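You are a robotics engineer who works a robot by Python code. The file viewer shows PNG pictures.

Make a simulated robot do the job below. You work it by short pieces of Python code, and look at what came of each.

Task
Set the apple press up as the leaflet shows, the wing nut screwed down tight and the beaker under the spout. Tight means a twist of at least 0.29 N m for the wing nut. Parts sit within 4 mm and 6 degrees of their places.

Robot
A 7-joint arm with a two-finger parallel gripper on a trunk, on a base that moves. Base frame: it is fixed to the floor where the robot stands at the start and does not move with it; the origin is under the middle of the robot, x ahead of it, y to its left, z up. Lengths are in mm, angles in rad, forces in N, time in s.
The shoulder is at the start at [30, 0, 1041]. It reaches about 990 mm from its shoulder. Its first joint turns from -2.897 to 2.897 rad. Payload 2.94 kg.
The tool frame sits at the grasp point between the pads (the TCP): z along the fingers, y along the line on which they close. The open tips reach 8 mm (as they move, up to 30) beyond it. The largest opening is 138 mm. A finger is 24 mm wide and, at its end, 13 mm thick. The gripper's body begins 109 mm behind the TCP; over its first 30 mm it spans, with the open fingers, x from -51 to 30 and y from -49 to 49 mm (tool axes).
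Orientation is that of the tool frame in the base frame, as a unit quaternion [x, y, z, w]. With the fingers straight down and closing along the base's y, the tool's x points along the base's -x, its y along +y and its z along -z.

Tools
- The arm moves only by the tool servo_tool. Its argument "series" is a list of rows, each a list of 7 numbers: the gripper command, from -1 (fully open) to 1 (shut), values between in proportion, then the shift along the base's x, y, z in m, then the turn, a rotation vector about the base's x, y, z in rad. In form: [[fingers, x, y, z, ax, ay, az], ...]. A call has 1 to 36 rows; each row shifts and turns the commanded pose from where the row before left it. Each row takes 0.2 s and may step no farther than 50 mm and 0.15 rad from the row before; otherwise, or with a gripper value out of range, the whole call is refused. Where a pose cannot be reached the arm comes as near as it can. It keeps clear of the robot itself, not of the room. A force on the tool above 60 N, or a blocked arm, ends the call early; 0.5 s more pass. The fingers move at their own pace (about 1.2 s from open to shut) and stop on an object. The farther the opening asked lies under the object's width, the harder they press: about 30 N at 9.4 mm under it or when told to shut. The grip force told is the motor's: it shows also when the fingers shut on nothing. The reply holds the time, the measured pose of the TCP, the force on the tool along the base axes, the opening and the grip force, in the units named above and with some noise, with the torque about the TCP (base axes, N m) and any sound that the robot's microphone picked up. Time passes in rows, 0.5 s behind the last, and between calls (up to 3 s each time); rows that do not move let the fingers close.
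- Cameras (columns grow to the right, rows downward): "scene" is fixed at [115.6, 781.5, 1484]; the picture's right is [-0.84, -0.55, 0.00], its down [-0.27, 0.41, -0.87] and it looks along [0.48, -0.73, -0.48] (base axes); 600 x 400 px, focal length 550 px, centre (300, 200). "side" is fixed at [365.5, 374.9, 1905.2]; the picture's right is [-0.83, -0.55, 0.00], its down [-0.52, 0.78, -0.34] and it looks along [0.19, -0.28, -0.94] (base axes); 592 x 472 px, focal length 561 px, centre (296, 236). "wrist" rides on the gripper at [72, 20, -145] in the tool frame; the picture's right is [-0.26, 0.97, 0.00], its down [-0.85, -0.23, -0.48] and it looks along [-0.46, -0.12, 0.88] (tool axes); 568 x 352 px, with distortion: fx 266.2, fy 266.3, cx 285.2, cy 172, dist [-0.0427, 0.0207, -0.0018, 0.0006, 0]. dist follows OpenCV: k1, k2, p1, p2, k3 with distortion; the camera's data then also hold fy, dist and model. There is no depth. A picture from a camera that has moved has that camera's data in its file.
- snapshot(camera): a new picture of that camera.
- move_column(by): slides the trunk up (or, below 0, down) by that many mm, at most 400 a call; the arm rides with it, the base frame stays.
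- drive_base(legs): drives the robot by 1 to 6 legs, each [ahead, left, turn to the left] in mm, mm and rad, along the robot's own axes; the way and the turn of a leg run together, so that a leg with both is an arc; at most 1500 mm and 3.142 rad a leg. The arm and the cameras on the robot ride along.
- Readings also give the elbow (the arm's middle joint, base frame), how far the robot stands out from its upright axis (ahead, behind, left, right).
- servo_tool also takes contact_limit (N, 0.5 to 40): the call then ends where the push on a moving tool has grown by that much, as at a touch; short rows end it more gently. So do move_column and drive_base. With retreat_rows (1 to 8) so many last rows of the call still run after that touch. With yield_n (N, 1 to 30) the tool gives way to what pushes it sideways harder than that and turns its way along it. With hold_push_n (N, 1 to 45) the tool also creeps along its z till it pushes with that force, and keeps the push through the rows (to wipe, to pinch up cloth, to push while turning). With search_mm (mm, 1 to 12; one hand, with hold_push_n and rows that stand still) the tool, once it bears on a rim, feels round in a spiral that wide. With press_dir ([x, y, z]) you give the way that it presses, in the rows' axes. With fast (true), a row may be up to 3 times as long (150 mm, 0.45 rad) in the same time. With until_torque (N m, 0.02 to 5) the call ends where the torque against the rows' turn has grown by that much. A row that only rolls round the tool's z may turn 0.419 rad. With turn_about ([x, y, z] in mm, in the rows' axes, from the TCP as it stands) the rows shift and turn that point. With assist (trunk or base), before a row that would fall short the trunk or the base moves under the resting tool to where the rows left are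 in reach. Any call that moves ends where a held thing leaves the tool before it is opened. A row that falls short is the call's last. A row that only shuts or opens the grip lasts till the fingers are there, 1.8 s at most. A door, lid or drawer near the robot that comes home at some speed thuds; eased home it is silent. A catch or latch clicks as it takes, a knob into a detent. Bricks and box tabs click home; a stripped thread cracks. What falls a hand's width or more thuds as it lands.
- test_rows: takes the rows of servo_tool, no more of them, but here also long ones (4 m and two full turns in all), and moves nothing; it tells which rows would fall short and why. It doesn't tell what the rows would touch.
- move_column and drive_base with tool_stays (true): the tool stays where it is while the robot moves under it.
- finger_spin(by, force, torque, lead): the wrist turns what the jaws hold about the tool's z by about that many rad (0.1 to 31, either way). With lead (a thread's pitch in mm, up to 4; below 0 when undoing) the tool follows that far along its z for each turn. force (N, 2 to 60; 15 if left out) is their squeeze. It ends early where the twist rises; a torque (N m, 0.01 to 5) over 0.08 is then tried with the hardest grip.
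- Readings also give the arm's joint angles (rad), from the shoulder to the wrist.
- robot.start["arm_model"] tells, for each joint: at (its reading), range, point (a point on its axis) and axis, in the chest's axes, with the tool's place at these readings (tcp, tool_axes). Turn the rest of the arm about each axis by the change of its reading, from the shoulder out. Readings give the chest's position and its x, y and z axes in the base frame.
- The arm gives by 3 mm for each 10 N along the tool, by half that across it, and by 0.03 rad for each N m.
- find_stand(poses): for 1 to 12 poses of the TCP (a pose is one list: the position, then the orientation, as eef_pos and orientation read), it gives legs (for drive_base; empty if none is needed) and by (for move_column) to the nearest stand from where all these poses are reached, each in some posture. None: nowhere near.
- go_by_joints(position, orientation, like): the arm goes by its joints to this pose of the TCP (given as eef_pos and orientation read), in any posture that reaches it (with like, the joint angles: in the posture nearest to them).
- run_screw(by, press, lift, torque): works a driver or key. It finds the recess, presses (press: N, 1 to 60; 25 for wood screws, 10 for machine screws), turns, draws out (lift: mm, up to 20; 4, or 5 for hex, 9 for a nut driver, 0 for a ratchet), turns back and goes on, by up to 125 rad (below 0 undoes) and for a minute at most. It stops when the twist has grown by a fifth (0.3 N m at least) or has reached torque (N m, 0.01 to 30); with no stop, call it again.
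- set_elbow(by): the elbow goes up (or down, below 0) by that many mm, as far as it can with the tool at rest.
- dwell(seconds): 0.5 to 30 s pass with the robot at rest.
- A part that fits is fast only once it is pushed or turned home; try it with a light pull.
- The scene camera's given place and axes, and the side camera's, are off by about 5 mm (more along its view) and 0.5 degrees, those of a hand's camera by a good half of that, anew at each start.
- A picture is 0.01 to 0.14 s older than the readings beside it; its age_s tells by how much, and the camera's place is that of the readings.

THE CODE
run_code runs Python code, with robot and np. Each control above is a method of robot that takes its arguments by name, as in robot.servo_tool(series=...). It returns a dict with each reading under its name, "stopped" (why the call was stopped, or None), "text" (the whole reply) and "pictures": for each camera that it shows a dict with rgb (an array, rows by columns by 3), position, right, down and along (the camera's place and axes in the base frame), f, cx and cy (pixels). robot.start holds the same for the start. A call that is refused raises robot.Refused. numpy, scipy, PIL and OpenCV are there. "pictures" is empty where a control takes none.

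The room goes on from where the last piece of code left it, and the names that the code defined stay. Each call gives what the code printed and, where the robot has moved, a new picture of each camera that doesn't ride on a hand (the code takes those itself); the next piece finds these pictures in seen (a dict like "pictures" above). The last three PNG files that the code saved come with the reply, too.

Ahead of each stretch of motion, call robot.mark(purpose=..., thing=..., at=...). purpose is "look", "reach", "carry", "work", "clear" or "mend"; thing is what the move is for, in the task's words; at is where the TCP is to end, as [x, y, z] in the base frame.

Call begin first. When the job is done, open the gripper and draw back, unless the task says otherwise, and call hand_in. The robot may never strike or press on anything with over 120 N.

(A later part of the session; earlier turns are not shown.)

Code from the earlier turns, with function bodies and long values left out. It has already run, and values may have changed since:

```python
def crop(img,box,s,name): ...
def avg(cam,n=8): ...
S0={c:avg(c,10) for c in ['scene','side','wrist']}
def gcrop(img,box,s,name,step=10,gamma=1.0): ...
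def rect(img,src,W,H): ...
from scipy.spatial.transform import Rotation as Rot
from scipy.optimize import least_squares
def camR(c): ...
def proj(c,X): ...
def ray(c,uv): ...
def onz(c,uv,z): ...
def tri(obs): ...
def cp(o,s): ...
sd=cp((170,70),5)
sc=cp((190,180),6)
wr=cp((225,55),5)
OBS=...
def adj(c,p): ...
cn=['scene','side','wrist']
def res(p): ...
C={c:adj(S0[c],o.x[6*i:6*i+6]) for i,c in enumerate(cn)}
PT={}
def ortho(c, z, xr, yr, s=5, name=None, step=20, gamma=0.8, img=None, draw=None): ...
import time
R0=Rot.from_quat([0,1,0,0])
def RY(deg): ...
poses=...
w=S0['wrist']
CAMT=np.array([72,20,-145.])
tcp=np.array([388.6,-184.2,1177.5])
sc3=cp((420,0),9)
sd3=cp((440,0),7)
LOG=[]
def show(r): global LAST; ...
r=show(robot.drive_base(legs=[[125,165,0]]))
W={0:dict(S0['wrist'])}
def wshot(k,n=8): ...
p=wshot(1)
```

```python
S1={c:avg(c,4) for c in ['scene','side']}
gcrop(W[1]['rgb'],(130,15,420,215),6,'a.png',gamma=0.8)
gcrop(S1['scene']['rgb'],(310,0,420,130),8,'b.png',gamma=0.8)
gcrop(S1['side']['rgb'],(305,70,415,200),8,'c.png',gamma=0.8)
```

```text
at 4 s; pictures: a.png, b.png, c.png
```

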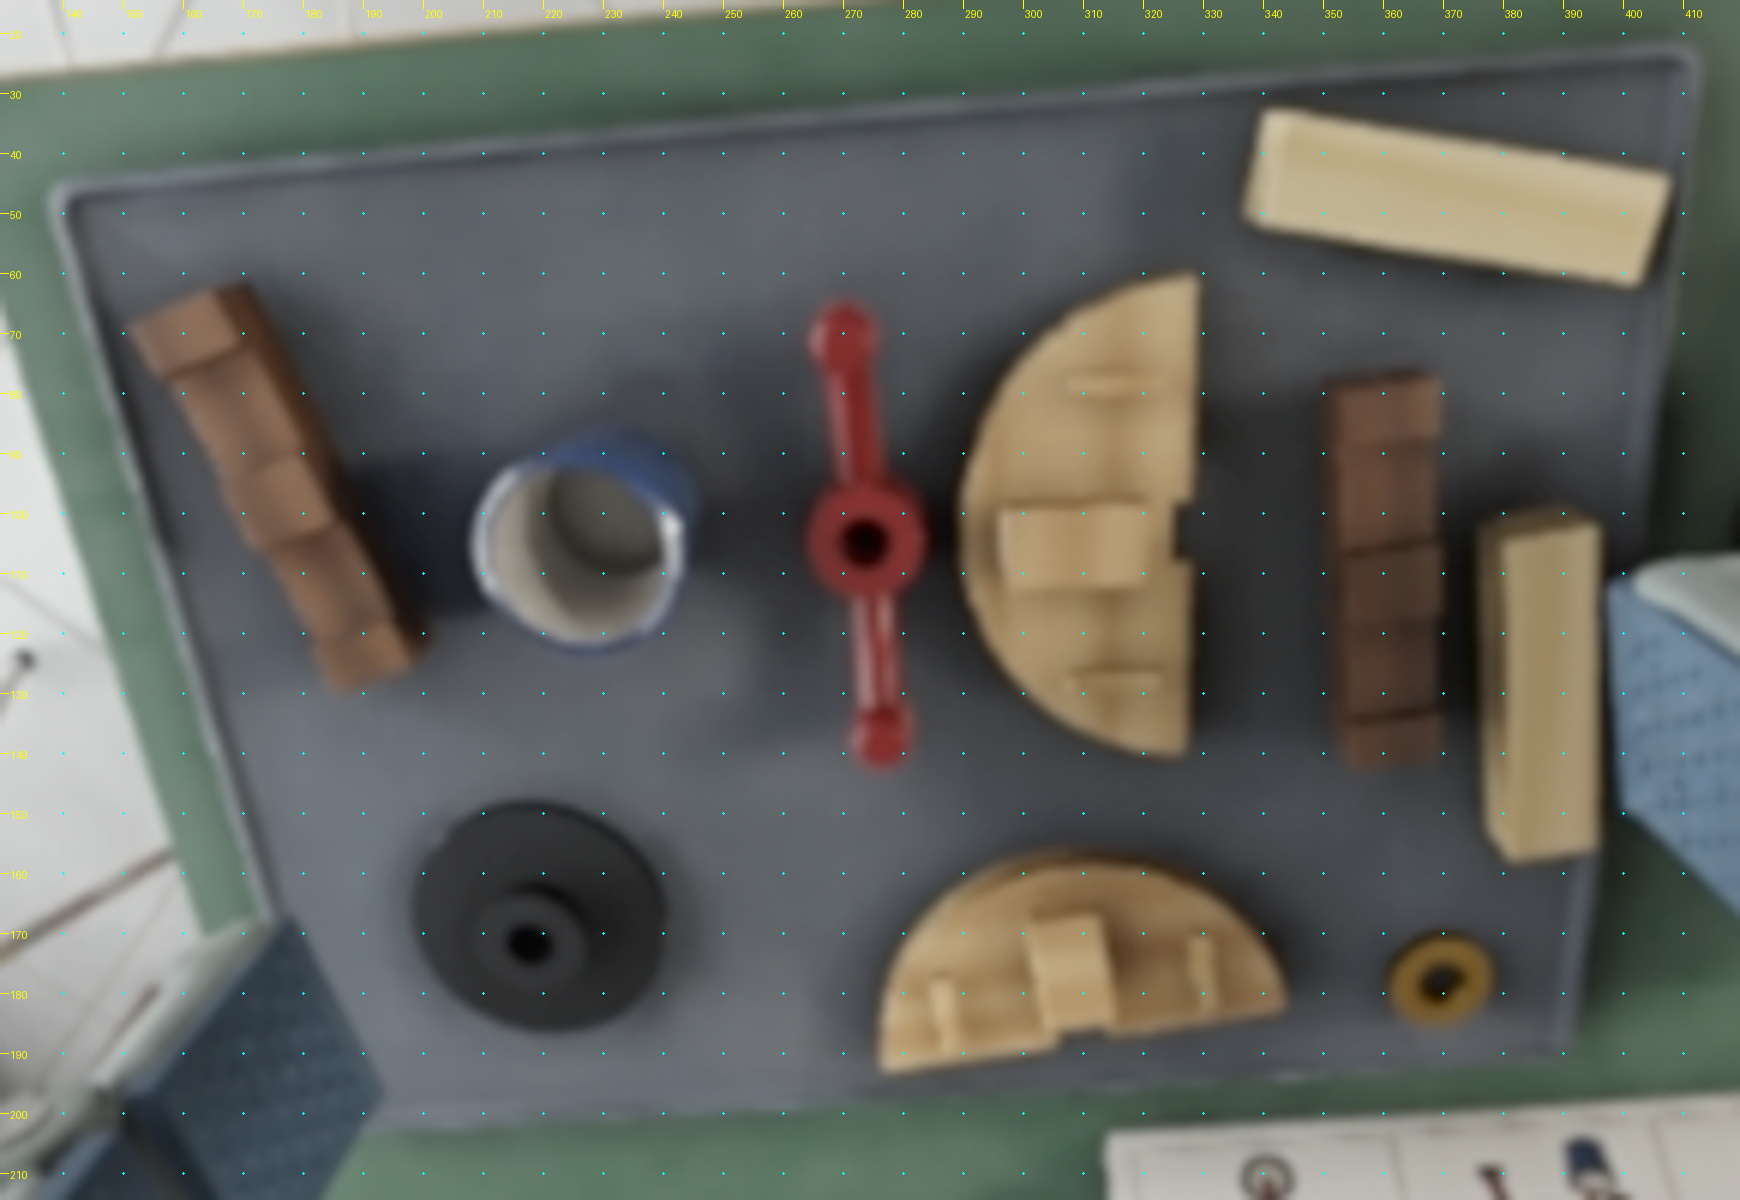

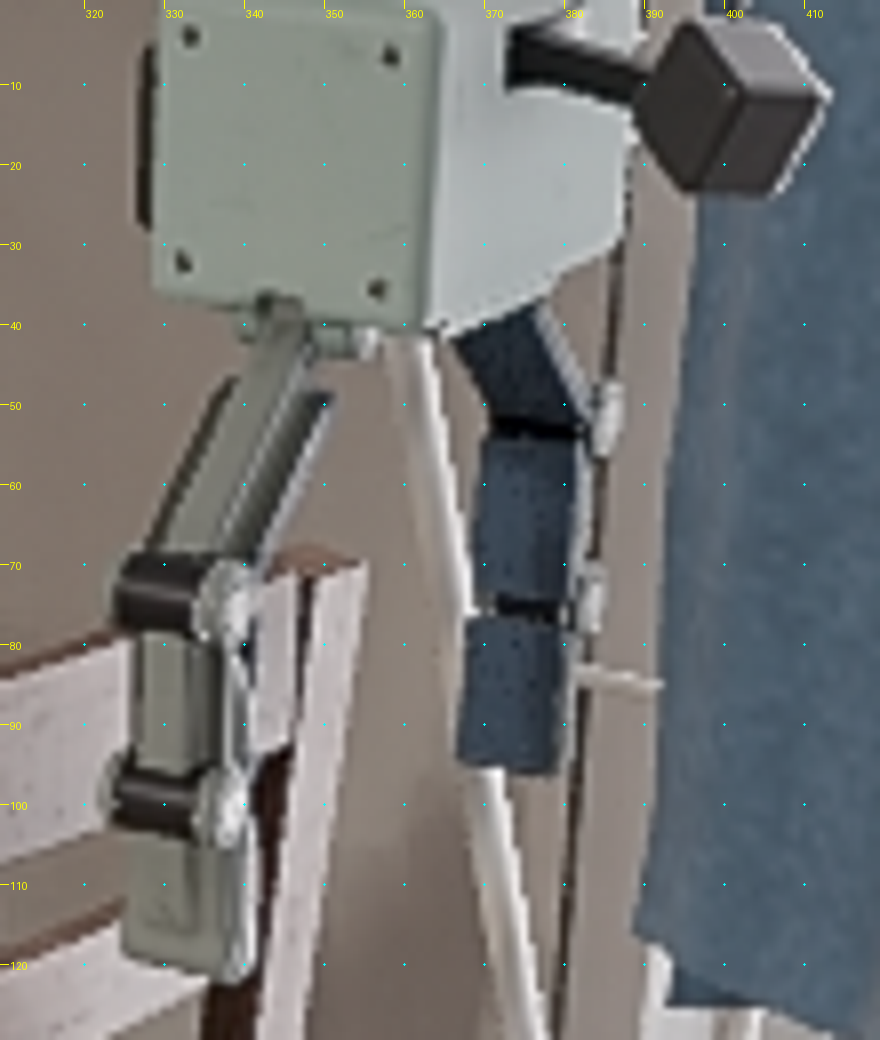

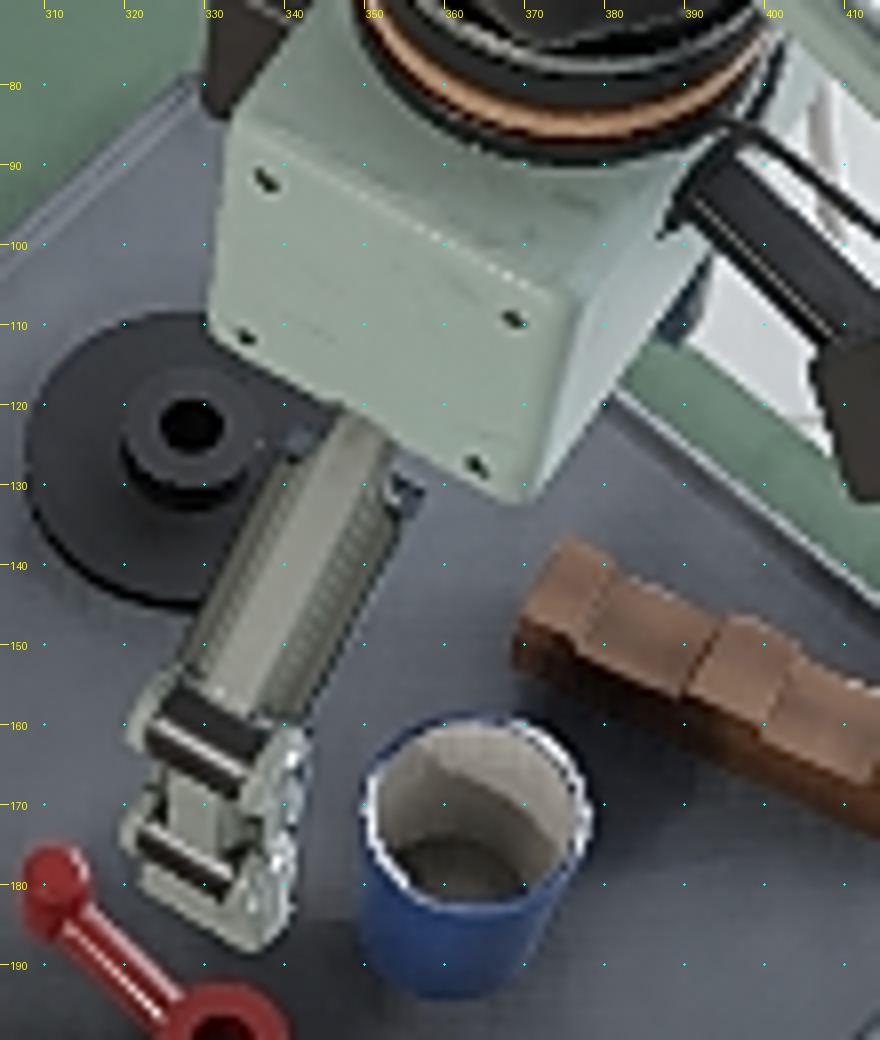

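```python
RCT=camR(S0['wrist'])@R0.as_matrix()   # camera axes in the tool frame
def toolpose(k):
    p=W[k]; Rt=Rot.from_matrix(camR(p).T@RCT)
    pos=0.5*(np.array(p['r']['eef_pos'])+p['position']-Rt.apply(CAMT))
    return pos,Rt
def wcam(k,he,dp=np.zeros(6),pose=None):
    pos,Rt=toolpose(k) if pose is None else pose
    pos=pos+dp[:3]; Rt=Rot.from_rotvec(dp[3:])*Rt
    c=dict(W[k]); R=RCT@Rot.from_rotvec(he[3:]).as_matrix().T@Rt.as_matrix().T
    c['position']=pos+Rt.apply(CAMT+he[:3]); c['right'],c['down'],c['along']=R; c['tcp']=pos; c['Rt']=Rt
    return c
for k in OBS:
    if 'wrist' in OBS[k]: OBS[k][0]=OBS[k].pop('wrist')
w1=cp((130,15),6)
for k,uv in dict(iron=(529,944),nut=(865,542),beaker=(578,556),washer=(1442,981),A1=(881,1075),A2=(1288,1008),B1=(1189,757),B2=(1199,271),L1c=(1671,176),L1d=(1640,289),L1a=(1260,227),L1b=(1286,110),L2a=(1513,864),L2b=(1503,538),L2c=(1602,523),D1b=(1338,386),D1c=(1443,373),D2a=(338,696),D2b=(130,326),D2c=(214,290),T2=(57,190),T3=(1694,50),knob1=(882,741),knob2=(842,342)).items(): OBS[k][1]=w1(*uv)
OBS['leafBR']={'side':(226.5,155),'scene':(231.5,234),1:w1(1106,1133),0:wr(820,872)}
OBS['hA1']={'side':sd(437,460),'scene':sc(425,300),1:w1(1050,1033)}
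OBS['hA2']={'side':sd(513,513),'scene':sc(514,331),1:w1(1035,935)}
OBS['hA3']={'side':sd(477,555),'scene':sc(473,359),1:w1(1104,927)}
OBS['hA4']={'side':sd(400,500),'scene':sc(385,327),1:w1(1114,1025)}
OBS['hB1']={'side':sd(715,692),'scene':sc(761,455),1:w1(1004,592)}
OBS['hB2']={'side':sd(756,731),'scene':sc(811,483),1:w1(998,510)}
OBS['hB3']={'side':sd(683,799),'scene':sc(722,531),1:w1(1146,504)}
OBS['hB4']={'side':sd(643,759),'scene':sc(674,500),1:w1(1146,586)}
s4=cp((310,0),8); d4=cp((305,70),8)
# tool observations: (shot, camera, function of tool params, uv)
SCR=lambda sx,lv,sy=1:(lambda t:np.array([sx*t[0],sy*t[1],-t[2+lv]]))
PAD=lambda sx,sy:(lambda t:np.array([sx*t[4],sy*t[5],t[6]]))
TOBS=[(0,'side',SCR(-1,0),sd3(325,461)),(0,'side',SCR(1,0),sd3(534,568)),(0,'side',SCR(-1,1),sd3(403,310)),(0,'side',SCR(1,1),sd3(625,421)),
(0,'scene',SCR(-1,0),sc3(251,213)),(0,'scene',SCR(1,0),sc3(476,239)),
(1,'side',SCR(-1,0),d4(246,337)),(1,'side',SCR(1,0),d4(476,466)),(1,'side',SCR(-1,1),d4(266,181)),(1,'side',SCR(1,1),d4(512,319)),
(1,'scene',SCR(-1,0),s4(183,262)),(1,'scene',SCR(1,0),s4(377,289)),(1,'scene',SCR(-1,1),s4(190,36)),(1,'scene',SCR(1,1),s4(391,56)),
(1,'scene',PAD(-1,-1),s4(456,764)),(1,'scene',PAD(1,-1),s4(556,777)),(0,'scene',PAD(-1,-1),sc3(396,753)),(0,'scene',PAD(1,-1),sc3(508,771)),
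(1,1,PAD(1,1),w1(1606,588)),(1,1,PAD(-1,1),w1(1623,806)),(1,1,PAD(1,-1),w1(291,917)),(1,1,PAD(-1,-1),w1(386,1095))]
TP0=np.array([21,49.5,124.5,172,12,69,8.]); TPS=np.array([3,1,5,10,.5,.7,1.5])
FIX={}
def bundle(verbose=True):
    global C,HE,PT,TP,CW
    shots=sorted({c for o in OBS.values() for c in o if not isinstance(c,str)}|{t[0] for t in TOBS})
    poses={k:toolpose(k) for k in shots}
    names=[k for k in OBS if len(OBS[k])>1]; n0=25+6*len(shots)
    def cams(p):
        c={'scene':adj(S0['scene'],p[0:6]),'side':adj(S0['side'],p[6:12])}
        for i,k in enumerate(shots): c[k]=wcam(k,p[12:18],p[25+6*i:31+6*i],poses[k])
        return c
    by={}
    for i,k in enumerate(names):
        for c,uv in OBS[k].items(): by.setdefault(c,[]).append((i,uv))
    by={c:(np.array([a for a,b in v]),np.array([b for a,b in v])) for c,v in by.items()}
    def res(p):
        c=cams(p); X=p[n0:].reshape(-1,3); r=[]
        for k,(ii,uv) in by.items(): r.append(((proj(c[k],X[ii])-uv)/0.4).ravel())
        t=TP0+p[18:25]
        for s,cc,f,uv in TOBS: r.append((proj(c[cc],c[s]['tcp']+c[s]['Rt'].apply(f(t)))[0]-uv)/0.4)
        for i,s in enumerate([1,1,.6]): r+= [p[6*i:6*i+3]/(5*s),p[6*i+3:6*i+6]/(0.009*s)]
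        r.append(p[18:25]/TPS)
        q=p[25:n0].reshape(-1,6); r+=[(q[:,:3]/0.5).ravel(),(q[:,3:]/0.001).ravel()]
        return np.concatenate(r)
    p0=np.zeros(n0); c=cams(p0)
    X0=np.array([tri([(c[cc],np.array(uv)) for cc,uv in OBS[k].items()])[0] for k in names])
    o=least_squares(res,np.r_[p0,X0.ravel()],x_scale='jac',max_nfev=10)
    o=least_squares(res,o.x,loss='soft_l1',f_scale=1.5,x_scale='jac',max_nfev=25)
    p=o.x; c=cams(p); C=c; HE=p[12:18]; TP=TP0+p[18:25]; PT=dict(zip(names,p[n0:].reshape(-1,3)))
    sig=np.sqrt(np.diag(np.linalg.inv(o.jac.T@o.jac)))
    for i in range(3): print(cn[i],p[6*i:6*i+3],np.degrees(p[6*i+3:6*i+6]).round(2).tolist(),sig[6*i:6*i+3])
    print('tool',TP); print({k:p[25+6*i:28+6*i].round(1).tolist() for i,k in enumerate(shots)})
    if verbose:
        for i,k in enumerate(names):
            if verbose is True or any(k.startswith(v) for v in verbose): print(k,PT[k],sig[n0+3*i:n0+3*i+3],np.concatenate([proj(c[cc],PT[k])[0]-uv for cc,uv in OBS[k].items()]))
        print(np.array([proj(c[cc],c[s]['tcp']+c[s]['Rt'].apply(f(TP)))[0]-uv for s,cc,f,uv in TOBS]).ravel())
t0=time.time(); bundle(); print(time.time()-t0)
```

```text
scene [-2.8  4.4 -0.2] [-0.13, 0.17, -0.69] [2.3 2.8 3.1]
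side [-0.7  0.  -3.2] [-0.18, -0.04, 0.06] [1.6 2.4 2.6]
wrist [-2.6 -2.3  1.5] [0.12, 0.04, -0.19] [0.6 0.6 1.5]
tool [ 21.   48.3 123.1 164.9  11.9  69.    7. ]
{0: [0.2, -0.2, 0.2], 1: [-0.1, 0.1, -0.1]}
iron [ 664.  -207.3  830.9] [1.6 1.6 2.7] [ 0.2  0.3  0.1  0.2  0.   0.4 -0.1  0.2]
nut [557.5 -53.9 837.4] [1.3 1.2 2.3] [ 0.   0.   0.3  0.2  0.1  0.1 -0.   0.2]
beaker [ 531.8 -129.2  872.9] [1.2 1.1 2.3] [-0.1  0.2  0.1 -0.2 -0.2  0.   0.1  0. ]
washer [768.4 102.4 819.3] [1.9 1.5 2.6] [ 0.5 -0.  -0.2  0.1  0.1 -0.1  0.   0.4]
A1 [ 748.8 -102.1  827.4] [1.8 1.5 2.6] [-0.1 -0.5  0.1 -0.  -0.1 -0.1  0.5 -0.3]
A2 [759.2  45.6 827.3] [1.9 1.4 2.6] [-0.2  0.3 -0.1 -0.4 -0.1 -0.3 -0.1  0. ]
B1 [653.6  28.3 828.5] [1.6 1.3 2.5] [-0.2  0.3 -0.4 -0.6 -0.1 -0.1 -0.4 -0.4]
B2 [509.6  59.1 827.8] [1.4 1.2 2.3] [ 0.4 -0.1 -0.   0.2  0.2 -0.3 -0.   0.6]
L1a [499.9  76.9 835.7] [1.4 1.2 2.3] [ 0.  -0.3 -0.5  0.  -0.1 -0.5]
L1b [473.8  88.4 837. ] [1.3 1.2 2.3] [ 0.1  0.3  0.2 -0.   0.   0.3]
L1c [516.3 188.9 837.6] [1.4 1.4 2.3] [ 0.4 -0.1  0.1  0.3  0.1  0.2  0.2  0.2]
L1d [542.6 178.5 837.4] [1.5 1.4 2.3] [-0.2 -0.3 -0.4 -0.1 -0.  -0.1 -0.2 -0.6]
L2a [716.1 127.1 836.2] [1.8 1.4 2.5] [-0.1 -0.1 -0.2 -0.2 -0.1 -0.4]
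L2b [607.1 134.8 835. ] [1.6 1.4 2.4] [0.1 0.1 0.4 0.2 0.2 0.6]
L2c [607.9 162.8 839.5] [1.6 1.4 2.4] [ 0.   0.3  0.2 -0.  -0.   0.3]
D1a [668.8  79.5 839.1] [1.8 1.7 2.7] [ 0.1 -0.  -0.1 -0. ]
D1b [550.   92.3 838.2] [1.5 1.4 2.5] [ 0.3 -0.2  0.6  0.4  0.7  0.9]
D1c [552.1 120.7 841.4] [1.4 1.3 2.3] [0.1 0.2 0.2 0.  0.1 0.3]
D1d [671.9 106.1 840.5] [1.8 1.6 2.7] [ 0.1 -0.  -0.1 -0. ]
D2a [ 559.2 -229.6  839.5] [1.4 1.5 2.5] [ 0.  -0.  -1.   0.1  0.1  0.1 -0.5 -0.5]
D2b [ 441.8 -239.9  839.5] [1.2 1.4 2.4] [-0.3  0.2  0.3 -0.1 -0.2  0.5  0.1 -0.2]
D2c [ 440.  -210.9  842.3] [1.2 1.3 2.5] [-0.1  0.1 -0.3 -0.4 -0.3 -0.5  0.1  0.1]
T1 [ 728.9 -317.5  813.7] [2. 2. 3.] [ 0.1 -0.  -0.2 -0.1 -0.  -0.1]
T2 [ 402.8 -257.2  813.5] [1.2 1.5 2.6] [ 0.1  0.2  0.1  0.2  0.4 -0.  -0.5  0.4]
T3 [488.9 207.  811.7] [1.5 1.4 2.5] [-0.1  0.4 -0.3 -0.7 -0.5 -0.8  0.1  0.1]
spTop [ 698.5  308.7 1106.8] [1.6 1.5 2. ] [ 0.6 -0.  -0.6 -0.1]
spBase [697.8 308.4 988. ] [1.7 1.6 2.3] [-0.  0.  0.  0.]
lug1 [ 685.4  240.  1001.4] [1.6 1.5 2.2] [-0.1  0.   0.1  0. ]
lug2 [ 709.6  376.  1001.9] [1.8 1.7 2.3] [-0.1  0.   0.1  0. ]
spout [555.8 334.6 877.5] [1.7 1.7 2.5] [ 0.2 -0.  -0.2 -0. ]
knob1 [616.2 -64.8 850. ] [1.5 1.3 2.7] [ 0.2 -0.1  0.4  1.   0.5  0.4 -0.1  0.3]
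knob2 [498.6 -43.5 850.5] [1.2 1.1 2.3] [ 0.3  0.   0.1  0.4  0.4  0.6 -0.2  0.1]
red1 [708.2 268.4 986.4] [1.7 1.5 2.3] [-0.2  0.   0.1  0. ]
red2 [656.8 269.9 987.1] [1.6 1.5 2.2] [ 0. -0. -0. -0.]
red3 [745.  352.  987.4] [1.9 1.7 2.4] [-0.4  0.   0.4  0. ]
red4 [689.2 347.9 986.9] [1.8 1.6 2.3] [-0.1  0.   0.1  0. ]
leafBR [815.  -29.6 803.2] [2.1 1.6 2.8] [ 0.1  0.   0.4  0.3  0.3  0.6 -0.1  0. ]
hA1 [739.5 -38.8 837.9] [2.  1.6 2.8] [-0.8  0.1  0.  -0.3 -0.3 -0.6]
hA2 [697.3 -34.9 841.3] [1.9 1.6 2.9] [-0.7  0.1 -0.1 -0.4 -0.5 -0.9]
hA3 [698.5 -10.9 841.7] [1.8 1.5 2.7] [-0.5 -0.  -0.2 -0.4 -0.3 -1.6]
hA4 [741.2 -15.7 837.8] [1.9 1.5 2.7] [-0.3 -0.1 -0.2 -0.3 -0.2 -1. ]
hB1 [582.  -16.2 839.8] [1.4 1.3 2.5] [ 0.2 -0.5 -0.2  0.1  0.2 -0.2]
hB2 [558.3 -11.3 839.6] [1.4 1.5 2.6] [ 0.4 -0.5  0.3  0.3  0.7  0.3]
hB3 [566.9  31.3 842.5] [1.4 1.4 2.5] [ 0.1 -0.5  0.5  0.3  0.5  0.2]
hB4 [590.   26.  843.3] [1.5 1.3 2.4] [-0.  -0.6 -0.   0.1  0.2 -0.2]
[ 0.1  0.  -0.1  0.1  0.   0.1 -0.2  0.2 -0.1 -0.1  0.1 -0.1 -0.   0.   0.2  0.2 -0.2 -0.  -0.2 -0.3  0.   0.   0.1 -0.   0.  -0.1 -0.1  0.1  0.  -0.3 -0.5
  0.4  0.1 -0.  -0.1  0.   0.1 -0.3 -0.2 -0.   0.2  0.  -0.3  0.2]
1.7285079956054688
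at 4 s; pictures: none, as the robot has not moved
```

```python
def G(w): return float(np.clip(1-2*w/138,-1,1))
GRIP=-1.0
def cur(): return np.array(LAST['eef_pos'],float),Rot.from_quat(LAST['orientation'])
def curve(pts,blend):
    pts=[np.array(p,float) for p in pts]; out=[pts[0]]
    if np.isscalar(blend): blend=[blend]*(len(pts)-2)
    for i in range(1,len(pts)-1):
        a,b,c=pts[i-1:i+2]; la=np.linalg.norm(b-a); lc=np.linalg.norm(c-b)
        ra=min(blend[i-1],la*(.5 if i>1 else .9)); rc=min(blend[i-1],lc*(.5 if i<len(pts)-2 else .9))
        p0=b+(a-b)/la*ra; p2=b+(c-b)/lc*rc
        for t in np.linspace(0,1,20): out.append((1-t)**2*p0+2*t*(1-t)*b+t*t*p2)
    out.append(pts[-1]); out=np.array(out)
    s=np.r_[0,np.cumsum(np.linalg.norm(np.diff(out,axis=0),axis=1))]
    return out,s
def plan(wps,R=None,g=None,step=40,blend=60,rwin=(0,1),gat=0,start=None,rstep=0.14,ramp=2.5):
    p0,Ra=cur() if start is None else start
    pts,s=curve([p0]+list(wps),blend); L=max(s[-1],1e-6)
    rv=np.zeros(3) if R is None else (R if isinstance(R,np.ndarray) else (R*Ra.inv()).as_rotvec())
    for n in range(1,200):
        k=np.arange(n)+.5; v=np.minimum(1,np.minimum(k,n-k)/ramp+.08); u=np.r_[0,np.cumsum(v)]/v.sum()
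        Pp=np.stack([np.interp(u*L,s,pts[:,j]) for j in range(3)],1)
        f=np.clip((u-rwin[0])/(rwin[1]-rwin[0]),0,1)
        if np.diff(u).max()*L<=step and np.diff(f).max()*np.linalg.norm(rv)<=rstep: break
    rows=[[float(GRIP if (g is None or u[i]<gat) else g)]+list(map(float,(Pp[i+1]-Pp[i])/1000))+list(map(float,rv*(f[i+1]-f[i]))) for i in range(n)]
    return rows
def run(rows,**kw):
    global GRIP
    for i in range(0,len(rows),36):
        r=show(robot.servo_tool(series=rows[i:i+36],**kw)); GRIP=rows[i:i+36][-1][0]
        if r['stopped']: break
    return r
def still(g,n=1): return [[float(g),0,0,0,0,0,0] for _ in range(n)]
def test(rows): 
    t=robot.test_rows(series=rows[:36])['text']; print(len(rows),'rows:',t); return t
rows=plan([(719,-25,1010),(719,-25,915)],RY(-4.2),G(46),blend=80); test(rows)
```

```text
11 rows: every row is in reach
at 4 s; pictures: scene, side
```

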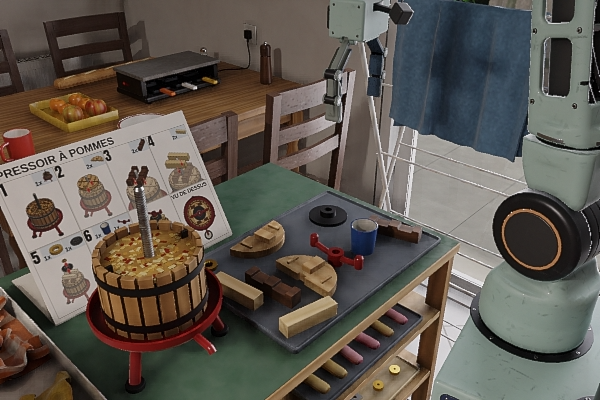

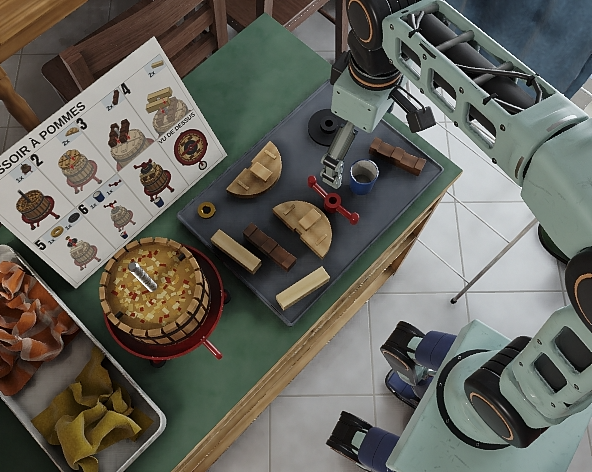

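```python
robot.mark(purpose='reach',thing='first half plate',at=[719,-25,860])
r=run(rows); print(r['joint angles'],r['chest position'])
SS={0:S0,1:S1}
def shots(k):
    wshot(k); SS[k]={c:avg(c,3) for c in ['scene','side']}; print('tcp est',toolpose(k)[0])
def fc(c,k):
    d=dict(C[c]); d['rgb']=SS[k][c]['rgb']; return d
shots(2)
gcrop(W[2]['rgb'],(0,0,568,352),3,'a.png',step=20,gamma=0.8)
gcrop(SS[2]['scene']['rgb'],(200,60,330,270),6,'b.png',gamma=0.8)
```

```text
t 7.1 pos [720.5, -23.1, 917.2] ypr [-4.24, -0.12, -0.22] F [-0.3, 0.4, 0.2] M [-0.03, -0.04, 0.0] open 45.9 gf 0.0 stopped None
    joints allow a turn about the tool's z of: [3.84, -3.316]
[0.271, 0.843, -0.086, 1.353, 0.073, 0.948, -0.293] [126.0, 165.1, 1151.3]
tcp est [720.7 -23.2 916.5]
at 7 s; pictures: scene, side, a.png, b.png
```

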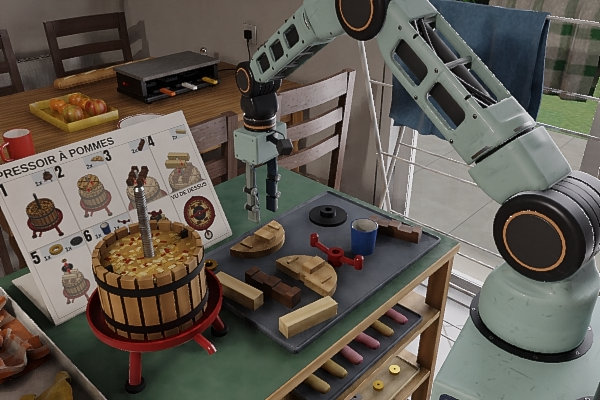

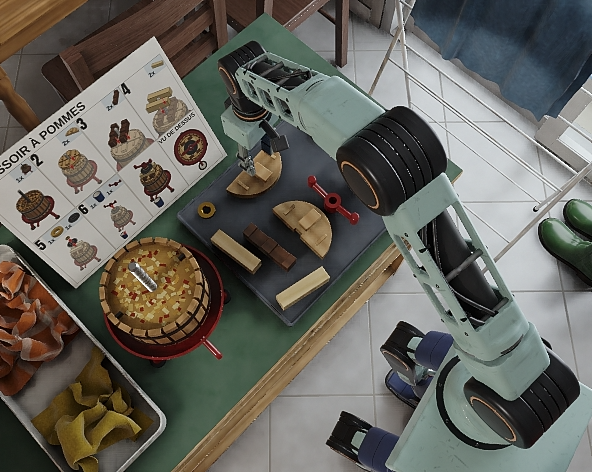

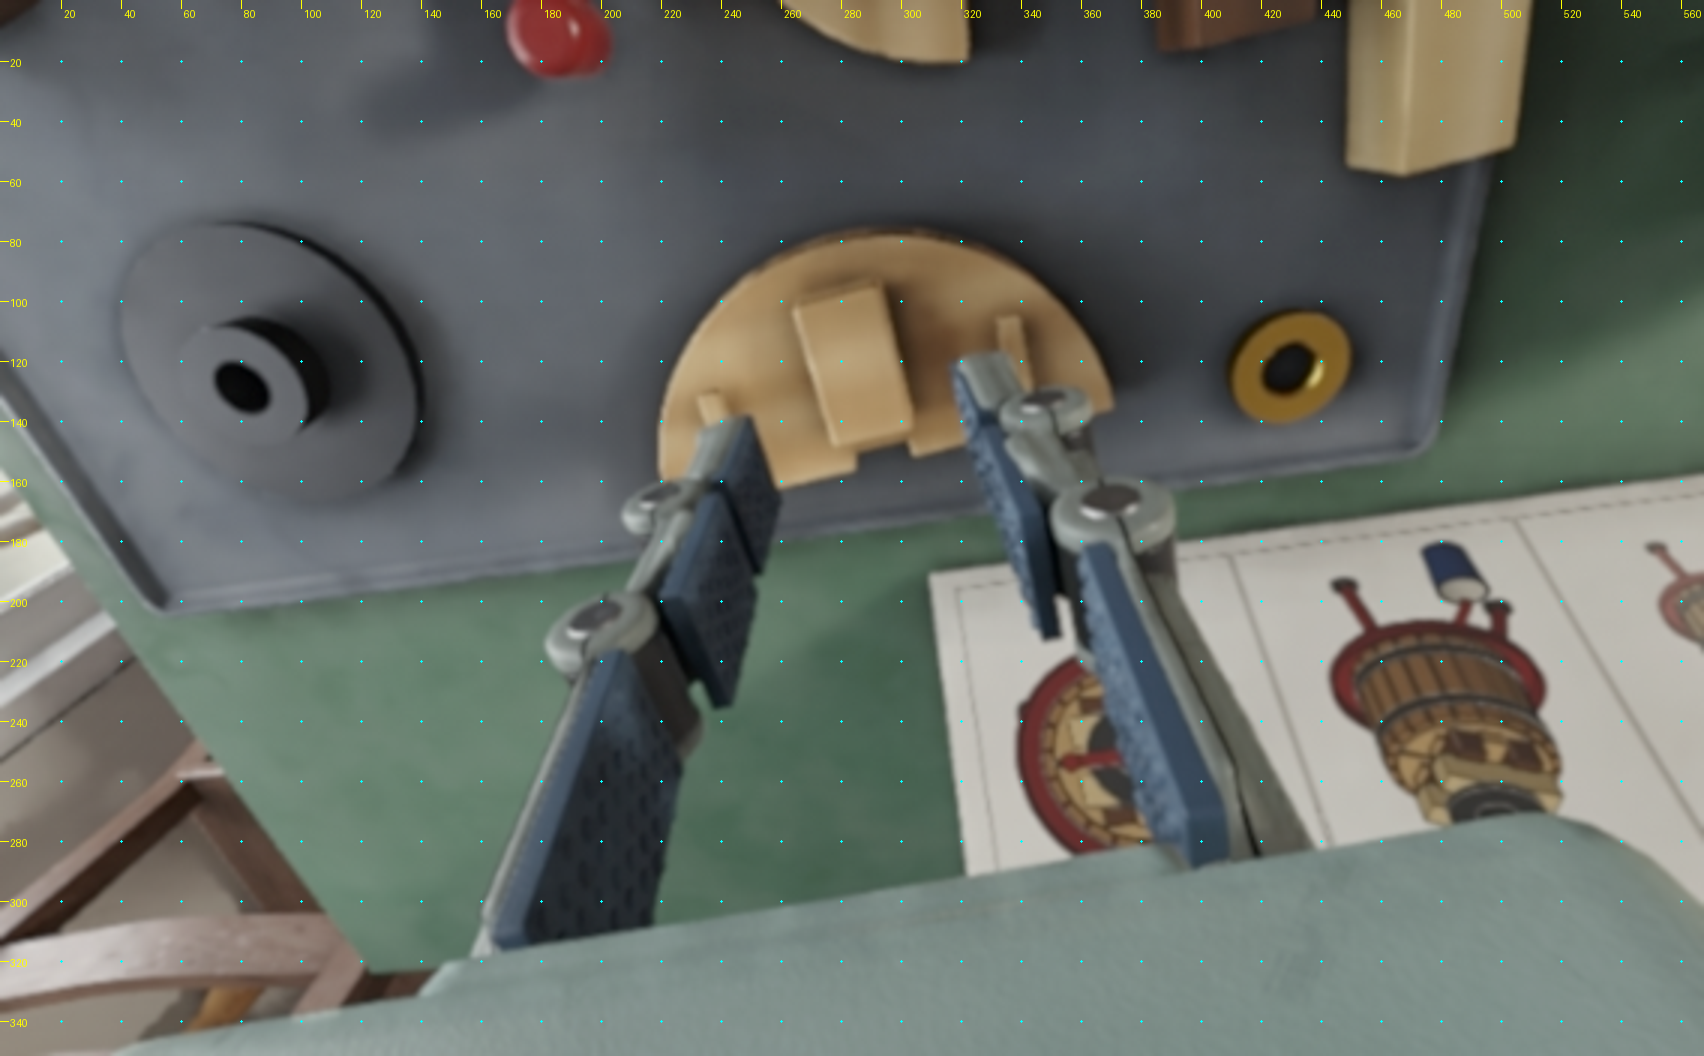

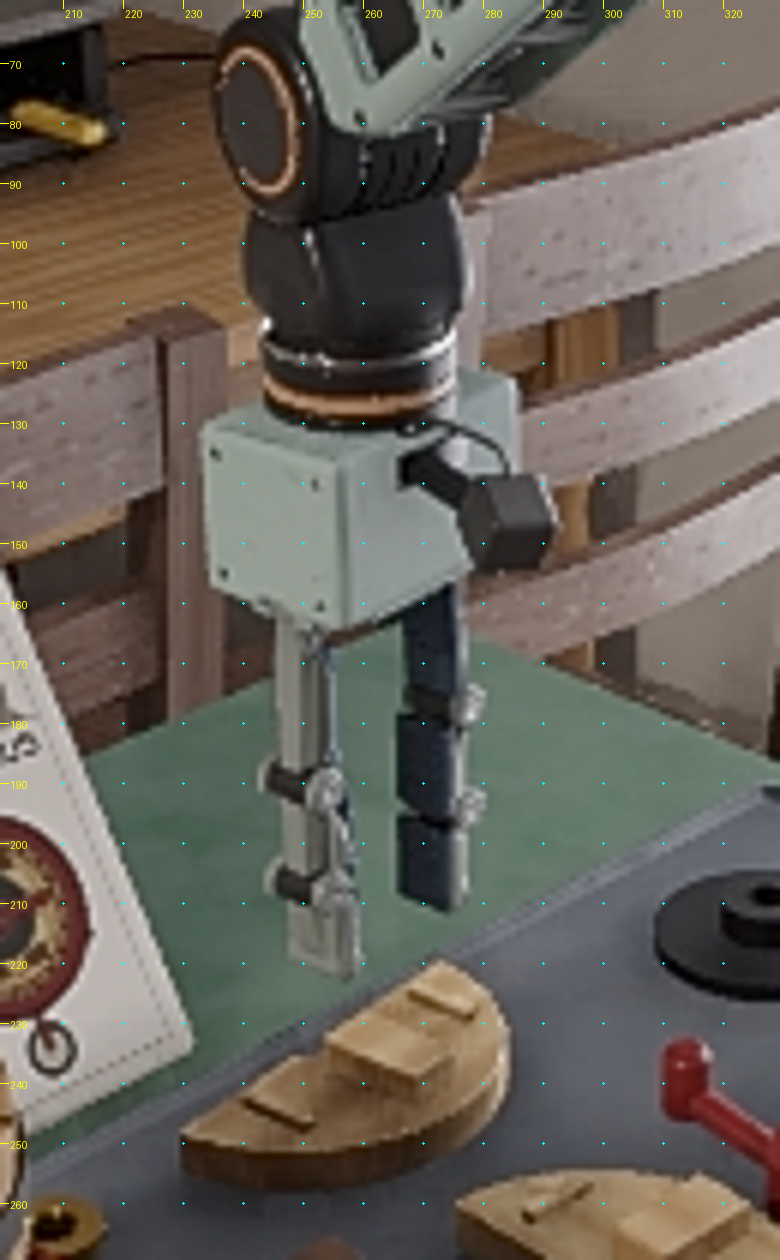

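```python
gcrop(W[2]['rgb'],(205,65,385,200),9,'a.png',step=10,gamma=0.8)
```

```text
at 7 s; pictures: a.png
```

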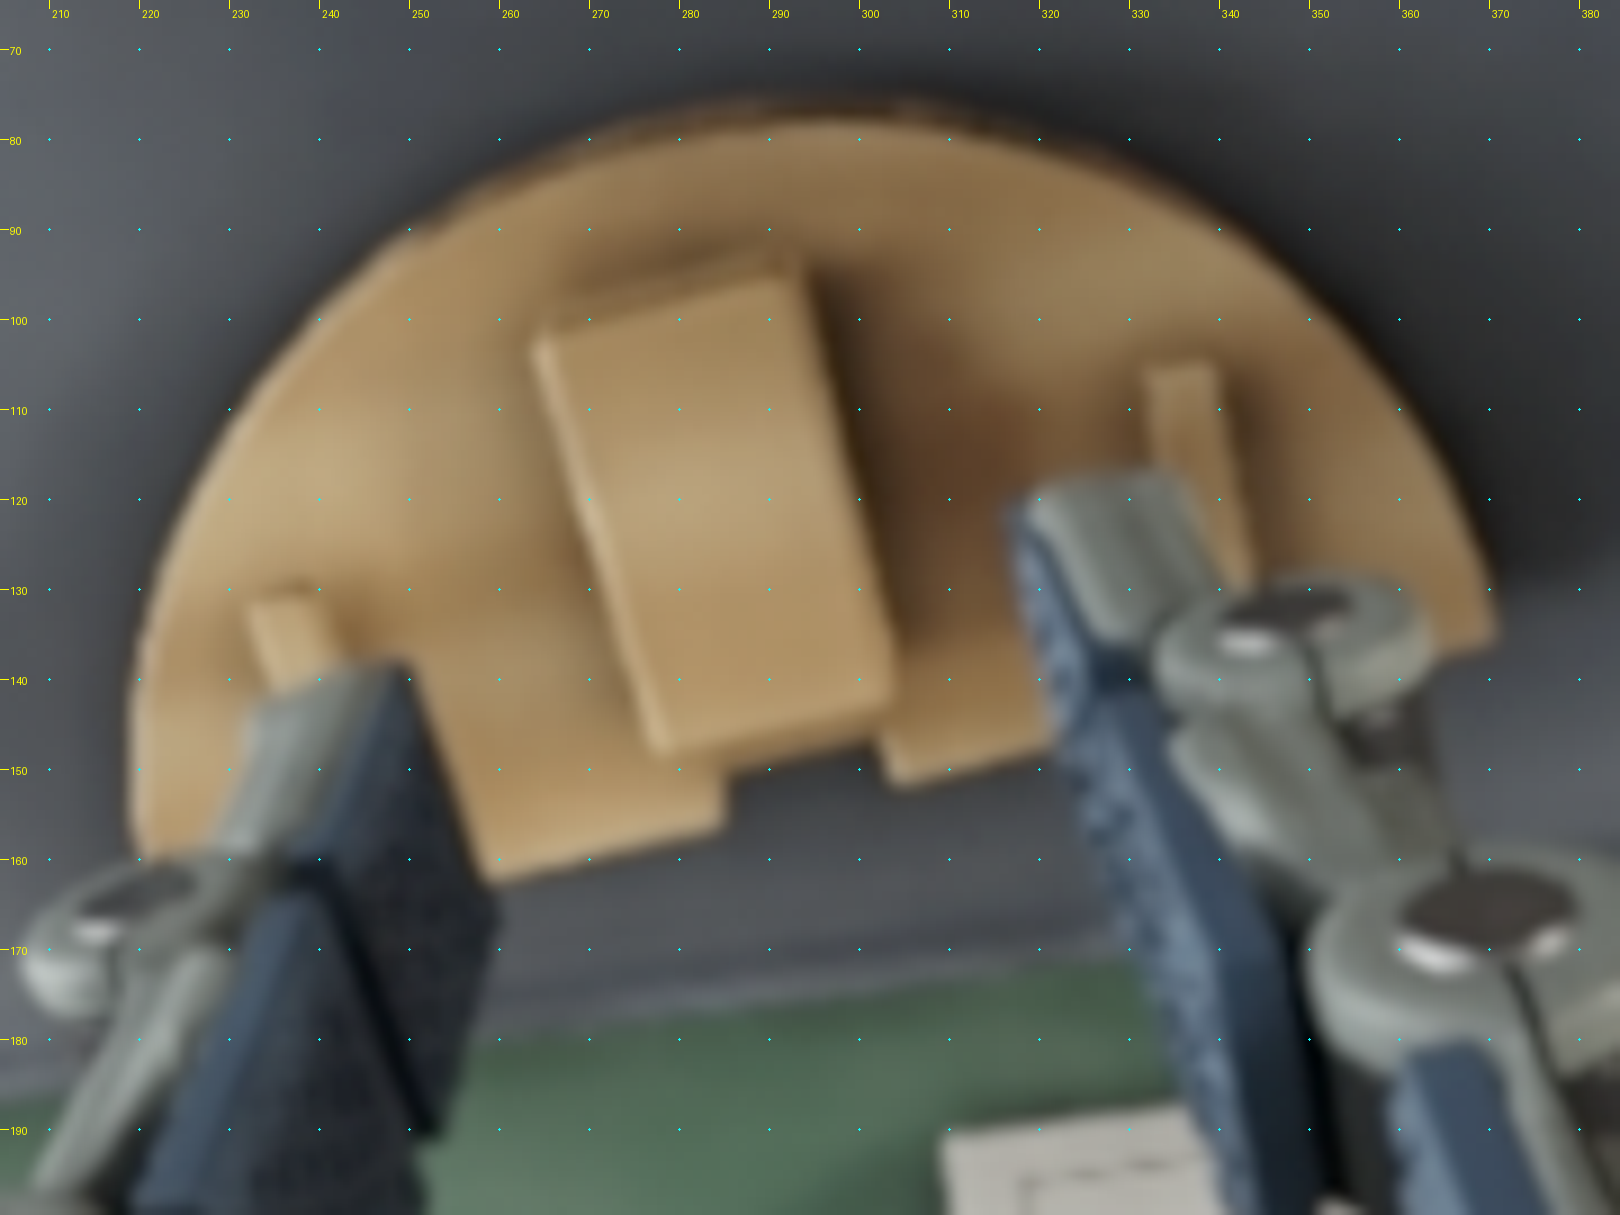

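```python
w2=cp((205,65),9); f3=cp((0,0),3); s5=cp((200,60),6)
for k,uv in dict(hA1=w2(652,759),hA2=w2(529,340),hA3=w2(803,270),hA4=w2(902,698),A2=w2(1501,640),leafBR=w2(940,1134),iron=f3(242,387),washer=f3(1291,368),L2a=f3(1405,178),knob1=f3(550,34),T1=f3(163,613)).items(): OBS[k][2]=uv
for k in ['hA2','hA3']: OBS[k].pop(1)
OBS['L2d']={'side':sd(205,845),1:w1(1596,849),2:f3(1516,147)}
OBS['L2abot']={1:w1(1484,828),2:f3(1346,166)}
OBS['nA1']={'side':sd(404,460),2:w2(727,826),1:w1(1057,1046)}
OBS['nA2']={'side':sd(374,491),2:w2(893,790),1:w1(1108,1037),'scene':sc(352,336)}
TOBS+=[(2,'scene',SCR(-1,0),s5(223,573)),(2,'scene',SCR(1,0),s5(320,606)),(2,'scene',SCR(-1,1),s5(215,453)),(2,'scene',SCR(1,1),s5(315,484))]
bundle()
def totool(k,X): return C[k]['Rt'].inv().apply(X-C[k]['tcp'])
def fromtool(k,t): return C[k]['tcp']+C[k]['Rt'].apply(t)
def padfit(k,obs):
    o=least_squares(lambda p:np.concatenate([proj(C[c],fromtool(k,[sx*11.9,sy*p[0]+p[2],p[1]]))[0]-uv for c,sx,sy,uv in obs]),[20,25,0]); print(o.x,o.fun)
padfit(2,[(2,1,-1,w2(410,660)),(2,-1,-1,w2(503,910)),(2,1,1,w2(1003,510)),('scene',-1,-1,s5(397,893)),('scene',1,-1,s5(450,913))])
def arcfit(c,z,uvs):
    X=np.array([onz(c,uv,z)[:2] for uv in uvs]); o=least_squares(lambda p:np.linalg.norm(X-p[:2],axis=1)-p[2],[*X.mean(0),30]); return o.x,o.fun
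print(arcfit(C[2],PT['A2'][2],[w2(*u) for u in [(133,850),(130,700),(165,550),(250,400),(400,242),(600,153),(830,118),(1050,150),(1250,250),(1400,410),(1490,600)]]))
```

```text
scene [-3.   6.5  2.2] [0.0, 0.16, -0.72] [1.8 2.3 2.6]
side [-1.4  1.3 -1.3] [-0.16, -0.12, 0.04] [1.3 2.1 1.9]
wrist [-1.9 -2.1  1.3] [0.15, -0.06, -0.19] [0.5 0.4 1.4]
tool [ 21.   48.5 123.2 165.2  11.9  69.4   7.5]
{0: [0.1, -0.3, -0.0], 1: [0.3, 0.5, -0.1], 2: [-0.3, -0.2, 0.1]}
iron [ 665.5 -207.8  828.9] [0.8 0.9 1.8] [ 0.2  0.4  0.1  0.1  0.1  0.2 -0.1  0.  -0.   0.1]
nut [558.7 -53.8 835.5] [0.8 0.8 1.8] [ 0.   0.   0.2  0.1  0.1  0.1 -0.   0.2]
beaker [ 532.8 -129.4  871. ] [0.8 0.8 1.9] [-0.1  0.2  0.  -0.2 -0.2  0.   0.2 -0. ]
washer [770.4 102.9 817.6] [1.  0.8 1.8] [ 0.5 -0.  -0.2  0.1 -0.  -0.1 -0.2  0.3  0.1  0. ]
A1 [ 750.8 -102.2  825.6] [1.2 1.  2. ] [-0.1 -0.5  0.  -0.1 -0.1 -0.1  0.4 -0.5]
A2 [761.7  45.9 825.8] [1.  0.7 2. ] [-0.3  0.2 -0.3 -0.6 -0.2 -0.1 -0.2  0.1 -0.  -0.2]
B1 [655.1  28.7 826.9] [1.  0.8 2. ] [-0.3  0.3 -0.5 -0.6 -0.1 -0.1 -0.5 -0.5]
B2 [510.6  59.7 826.1] [0.8 0.8 1.8] [ 0.4 -0.1 -0.1  0.2  0.3 -0.2 -0.1  0.5]
L1a [500.9  77.6 834.1] [0.9 0.8 1.9] [ 0.  -0.2 -0.6 -0.  -0.1 -0.4]
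L1b [474.7  89.1 835.5] [0.8 0.8 1.8] [ 0.1  0.3  0.1 -0.1  0.   0.3]
L1c [517.4 190.  836.1] [0.8 0.9 1.8] [ 0.4 -0.1  0.1  0.3  0.2  0.3  0.1  0.2]
L1d [543.7 179.5 835.9] [0.9 0.9 1.8] [-0.2 -0.2 -0.4 -0.1  0.  -0.1 -0.2 -0.5]
L2a [718.1 128.2 835.5] [0.8 0.8 1.8] [-0.3 -0.1 -0.4 -0.4  0.1 -0.3 -0.2 -0.2]
L2b [608.4 135.7 833.6] [1.  0.9 1.9] [0.  0.1 0.4 0.1 0.2 0.6]
L2c [609.3 163.8 838.2] [0.9 0.9 1.9] [ 0.   0.3  0.1 -0.  -0.   0.3]
D1a [670.4  80.  837.5] [1.2 1.3 2.3] [ 0.2 -0.  -0.2 -0. ]
D1b [551.1  93.  836.6] [1.  1.  2.1] [ 0.3 -0.2  0.6  0.4  0.6  0.9]
D1c [553.2 121.5 840. ] [0.9 0.8 1.8] [0.1 0.2 0.2 0.  0.1 0.3]
D1d [673.5 106.7 838.9] [1.2 1.2 2.3] [ 0.1 -0.  -0.1 -0. ]
D2a [ 560.6 -230.4  837.1] [1. 1. 2.] [-0.  -0.  -1.1  0.   0.1  0.1 -0.4 -0.6]
D2b [ 442.5 -240.7  837. ] [0.8 1.  2. ] [-0.2  0.2  0.3 -0.1 -0.2  0.6  0.1 -0.3]
D2c [ 440.7 -211.6  839.9] [0.8 1.  2.1] [-0.1  0.1 -0.4 -0.4 -0.4 -0.5  0.2  0. ]
T1 [ 732.4 -319.6  809.4] [1.  1.3 2. ] [-0.4 -0.1 -0.6  0.1 -0.1 -0.3 -0.2 -0.1]
T2 [ 403.3 -258.1  810.8] [0.8 1.2 2.1] [ 0.1  0.2  0.1  0.2  0.4  0.  -0.5  0.4]
T3 [489.8 208.1 810. ] [0.9 0.9 1.9] [-0.1  0.4 -0.3 -0.6 -0.4 -0.7  0.1  0.1]
spTop [ 699.6  310.  1107.1] [1.2 1.1 1.8] [ 0.6 -0.  -0.6 -0.1]
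spBase [699.2 309.7 987.8] [1.2 1.1 2. ] [-0.  0.  0.  0.]
lug1 [ 686.7  241.1 1001.1] [1.1 1.  1.9] [-0.1  0.   0.1  0. ]
lug2 [ 711.   377.6 1001.9] [1.3 1.1 2. ] [-0.1  0.   0.1  0. ]
spout [557.  336.1 876.7] [1.1 1.1 2.2] [ 0.2 -0.  -0.2 -0. ]
knob1 [617.9 -64.6 847.6] [0.7 0.6 1.8] [ 0.1  0.1  0.2  1.2  0.5  0.3  0.   0.2 -0.2  0. ]
knob2 [499.5 -43.3 848.7] [0.8 0.8 1.9] [ 0.3  0.   0.1  0.4  0.3  0.6 -0.2  0. ]
red1 [709.7 269.6 986.1] [1.2 1.1 2. ] [-0.2  0.   0.1  0. ]
red2 [658.1 271.1 986.8] [1.1 1.  2. ] [ 0. -0. -0. -0.]
red3 [746.6 353.5 987.3] [1.4 1.1 2. ] [-0.5  0.   0.4  0. ]
red4 [690.6 349.3 986.7] [1.2 1.1 2. ] [-0.1  0.   0.1  0. ]
leafBR [817.  -29.5 801.4] [1.2 0.8 2.1] [ 0.2  0.1  0.4  0.3  0.2  0.3 -0.1 -0.1  0.1  0.2]
hA1 [742.2 -40.3 834.7] [1.  0.8 2.2] [-0.6 -0.3  0.1 -0.3 -1.1 -0.6  0.2 -0.1]
hA2 [697.7 -36.2 838. ] [0.8 0.7 2. ] [ 0.3  0.2  0.7 -0.   0.2  0.2]
hA3 [699.3 -10.3 839.9] [0.8 0.6 2. ] [-0.2  0.4  0.  -0.1 -0.1  0. ]
hA4 [743.  -14.5 837.1] [1.1 0.7 2.3] [-0.6  0.1 -0.5 -0.5  0.2 -1.  -0.4 -0.1]
hB1 [583.3 -15.9 838. ] [0.9 0.9 2. ] [ 0.2 -0.5 -0.2  0.1  0.1 -0.2]
hB2 [559.6 -11.1 837.8] [0.9 1.1 2.2] [ 0.4 -0.5  0.2  0.3  0.7  0.2]
hB3 [568.1  31.8 840.9] [0.9 1.  2.1] [ 0.1 -0.5  0.4  0.3  0.5  0.2]
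hB4 [591.3  26.4 841.7] [0.9 0.9 1.9] [-0.  -0.5 -0.1  0.1  0.1 -0.3]
L2d [719.4 154.9 836.7] [0.9 0.9 1.9] [-0.4 -0.1 -0.2 -0.   0.  -0.1]
L2abot [716.8 126.4 810.2] [1.1 1.4 3.1] [ 0.2  0.1 -0.1 -0.1]
nA1 [757.2 -37.7 822.8] [1.7 0.9 3.6] [-0.  -0.3  0.   0.   0.1 -0.3]
nA2 [759.2 -19.  822.6] [1.1 0.7 2.3] [ 0.2 -0.4  0.3  0.1  0.   0.1  0.6  0.4]
[ 0.1  0.1 -0.1  0.1 -0.   0.  -0.2  0.1 -0.1 -0.1  0.1 -0.1  0.   0.   0.3  0.2 -0.2 -0.  -0.1 -0.3  0.   0.1  0.1  0.  -0.  -0.2 -0.1  0.1  0.1 -0.3 -0.4
  0.4  0.2 -0.1  0.1 -0.1  0.1 -0.2 -0.2  0.   0.2 -0.  -0.2  0.1 -0.  -0.1  0.1 -0.1  0.1  0.  -0.   0. ]
[23.2 29.3  0.1] [ 0.  -0.4  0.1  1.4 -0.2 -0.6  0.2  0.4 -0.1  0.4]
(array([759.6, -28.6,  74. ]), array([ 0.1, -0.1, -0.1, -0.3,  0.6, -0.1, -0.1,  0.1,  0.1, -0.3,  0.2]))
at 7 s; pictures: none, as the robot has not moved
```

```python
rows=plan([(720.8,-25.4,857.5)],RY(-4.3),step=25,start=toolpose(2))+still(G(46),1)+still(1,1)
r=run(rows)
shots(3)
gcrop(W[3]['rgb'],(160,40,440,220),6,'a.png',step=10,gamma=0.8)
gcrop(SS[3]['scene']['rgb'],(215,140,305,270),9,'b.png',gamma=0.8)
```

```text
t 8.9 pos [721.8, -26.8, 865.9] ypr [-4.24, -0.24, -0.22] F [-1.9, 1.6, 19.1] M [-0.1, 0.1, 0.03] open 0.3 gf 24.0 stopped None
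    mean force: [-2.07, -3.02, 20.1] | joints allow a turn about the tool's z of: [3.84, -3.316]
tcp est [721.4 -26.7 866. ]
at 9 s; pictures: scene, side, a.png, b.png
```

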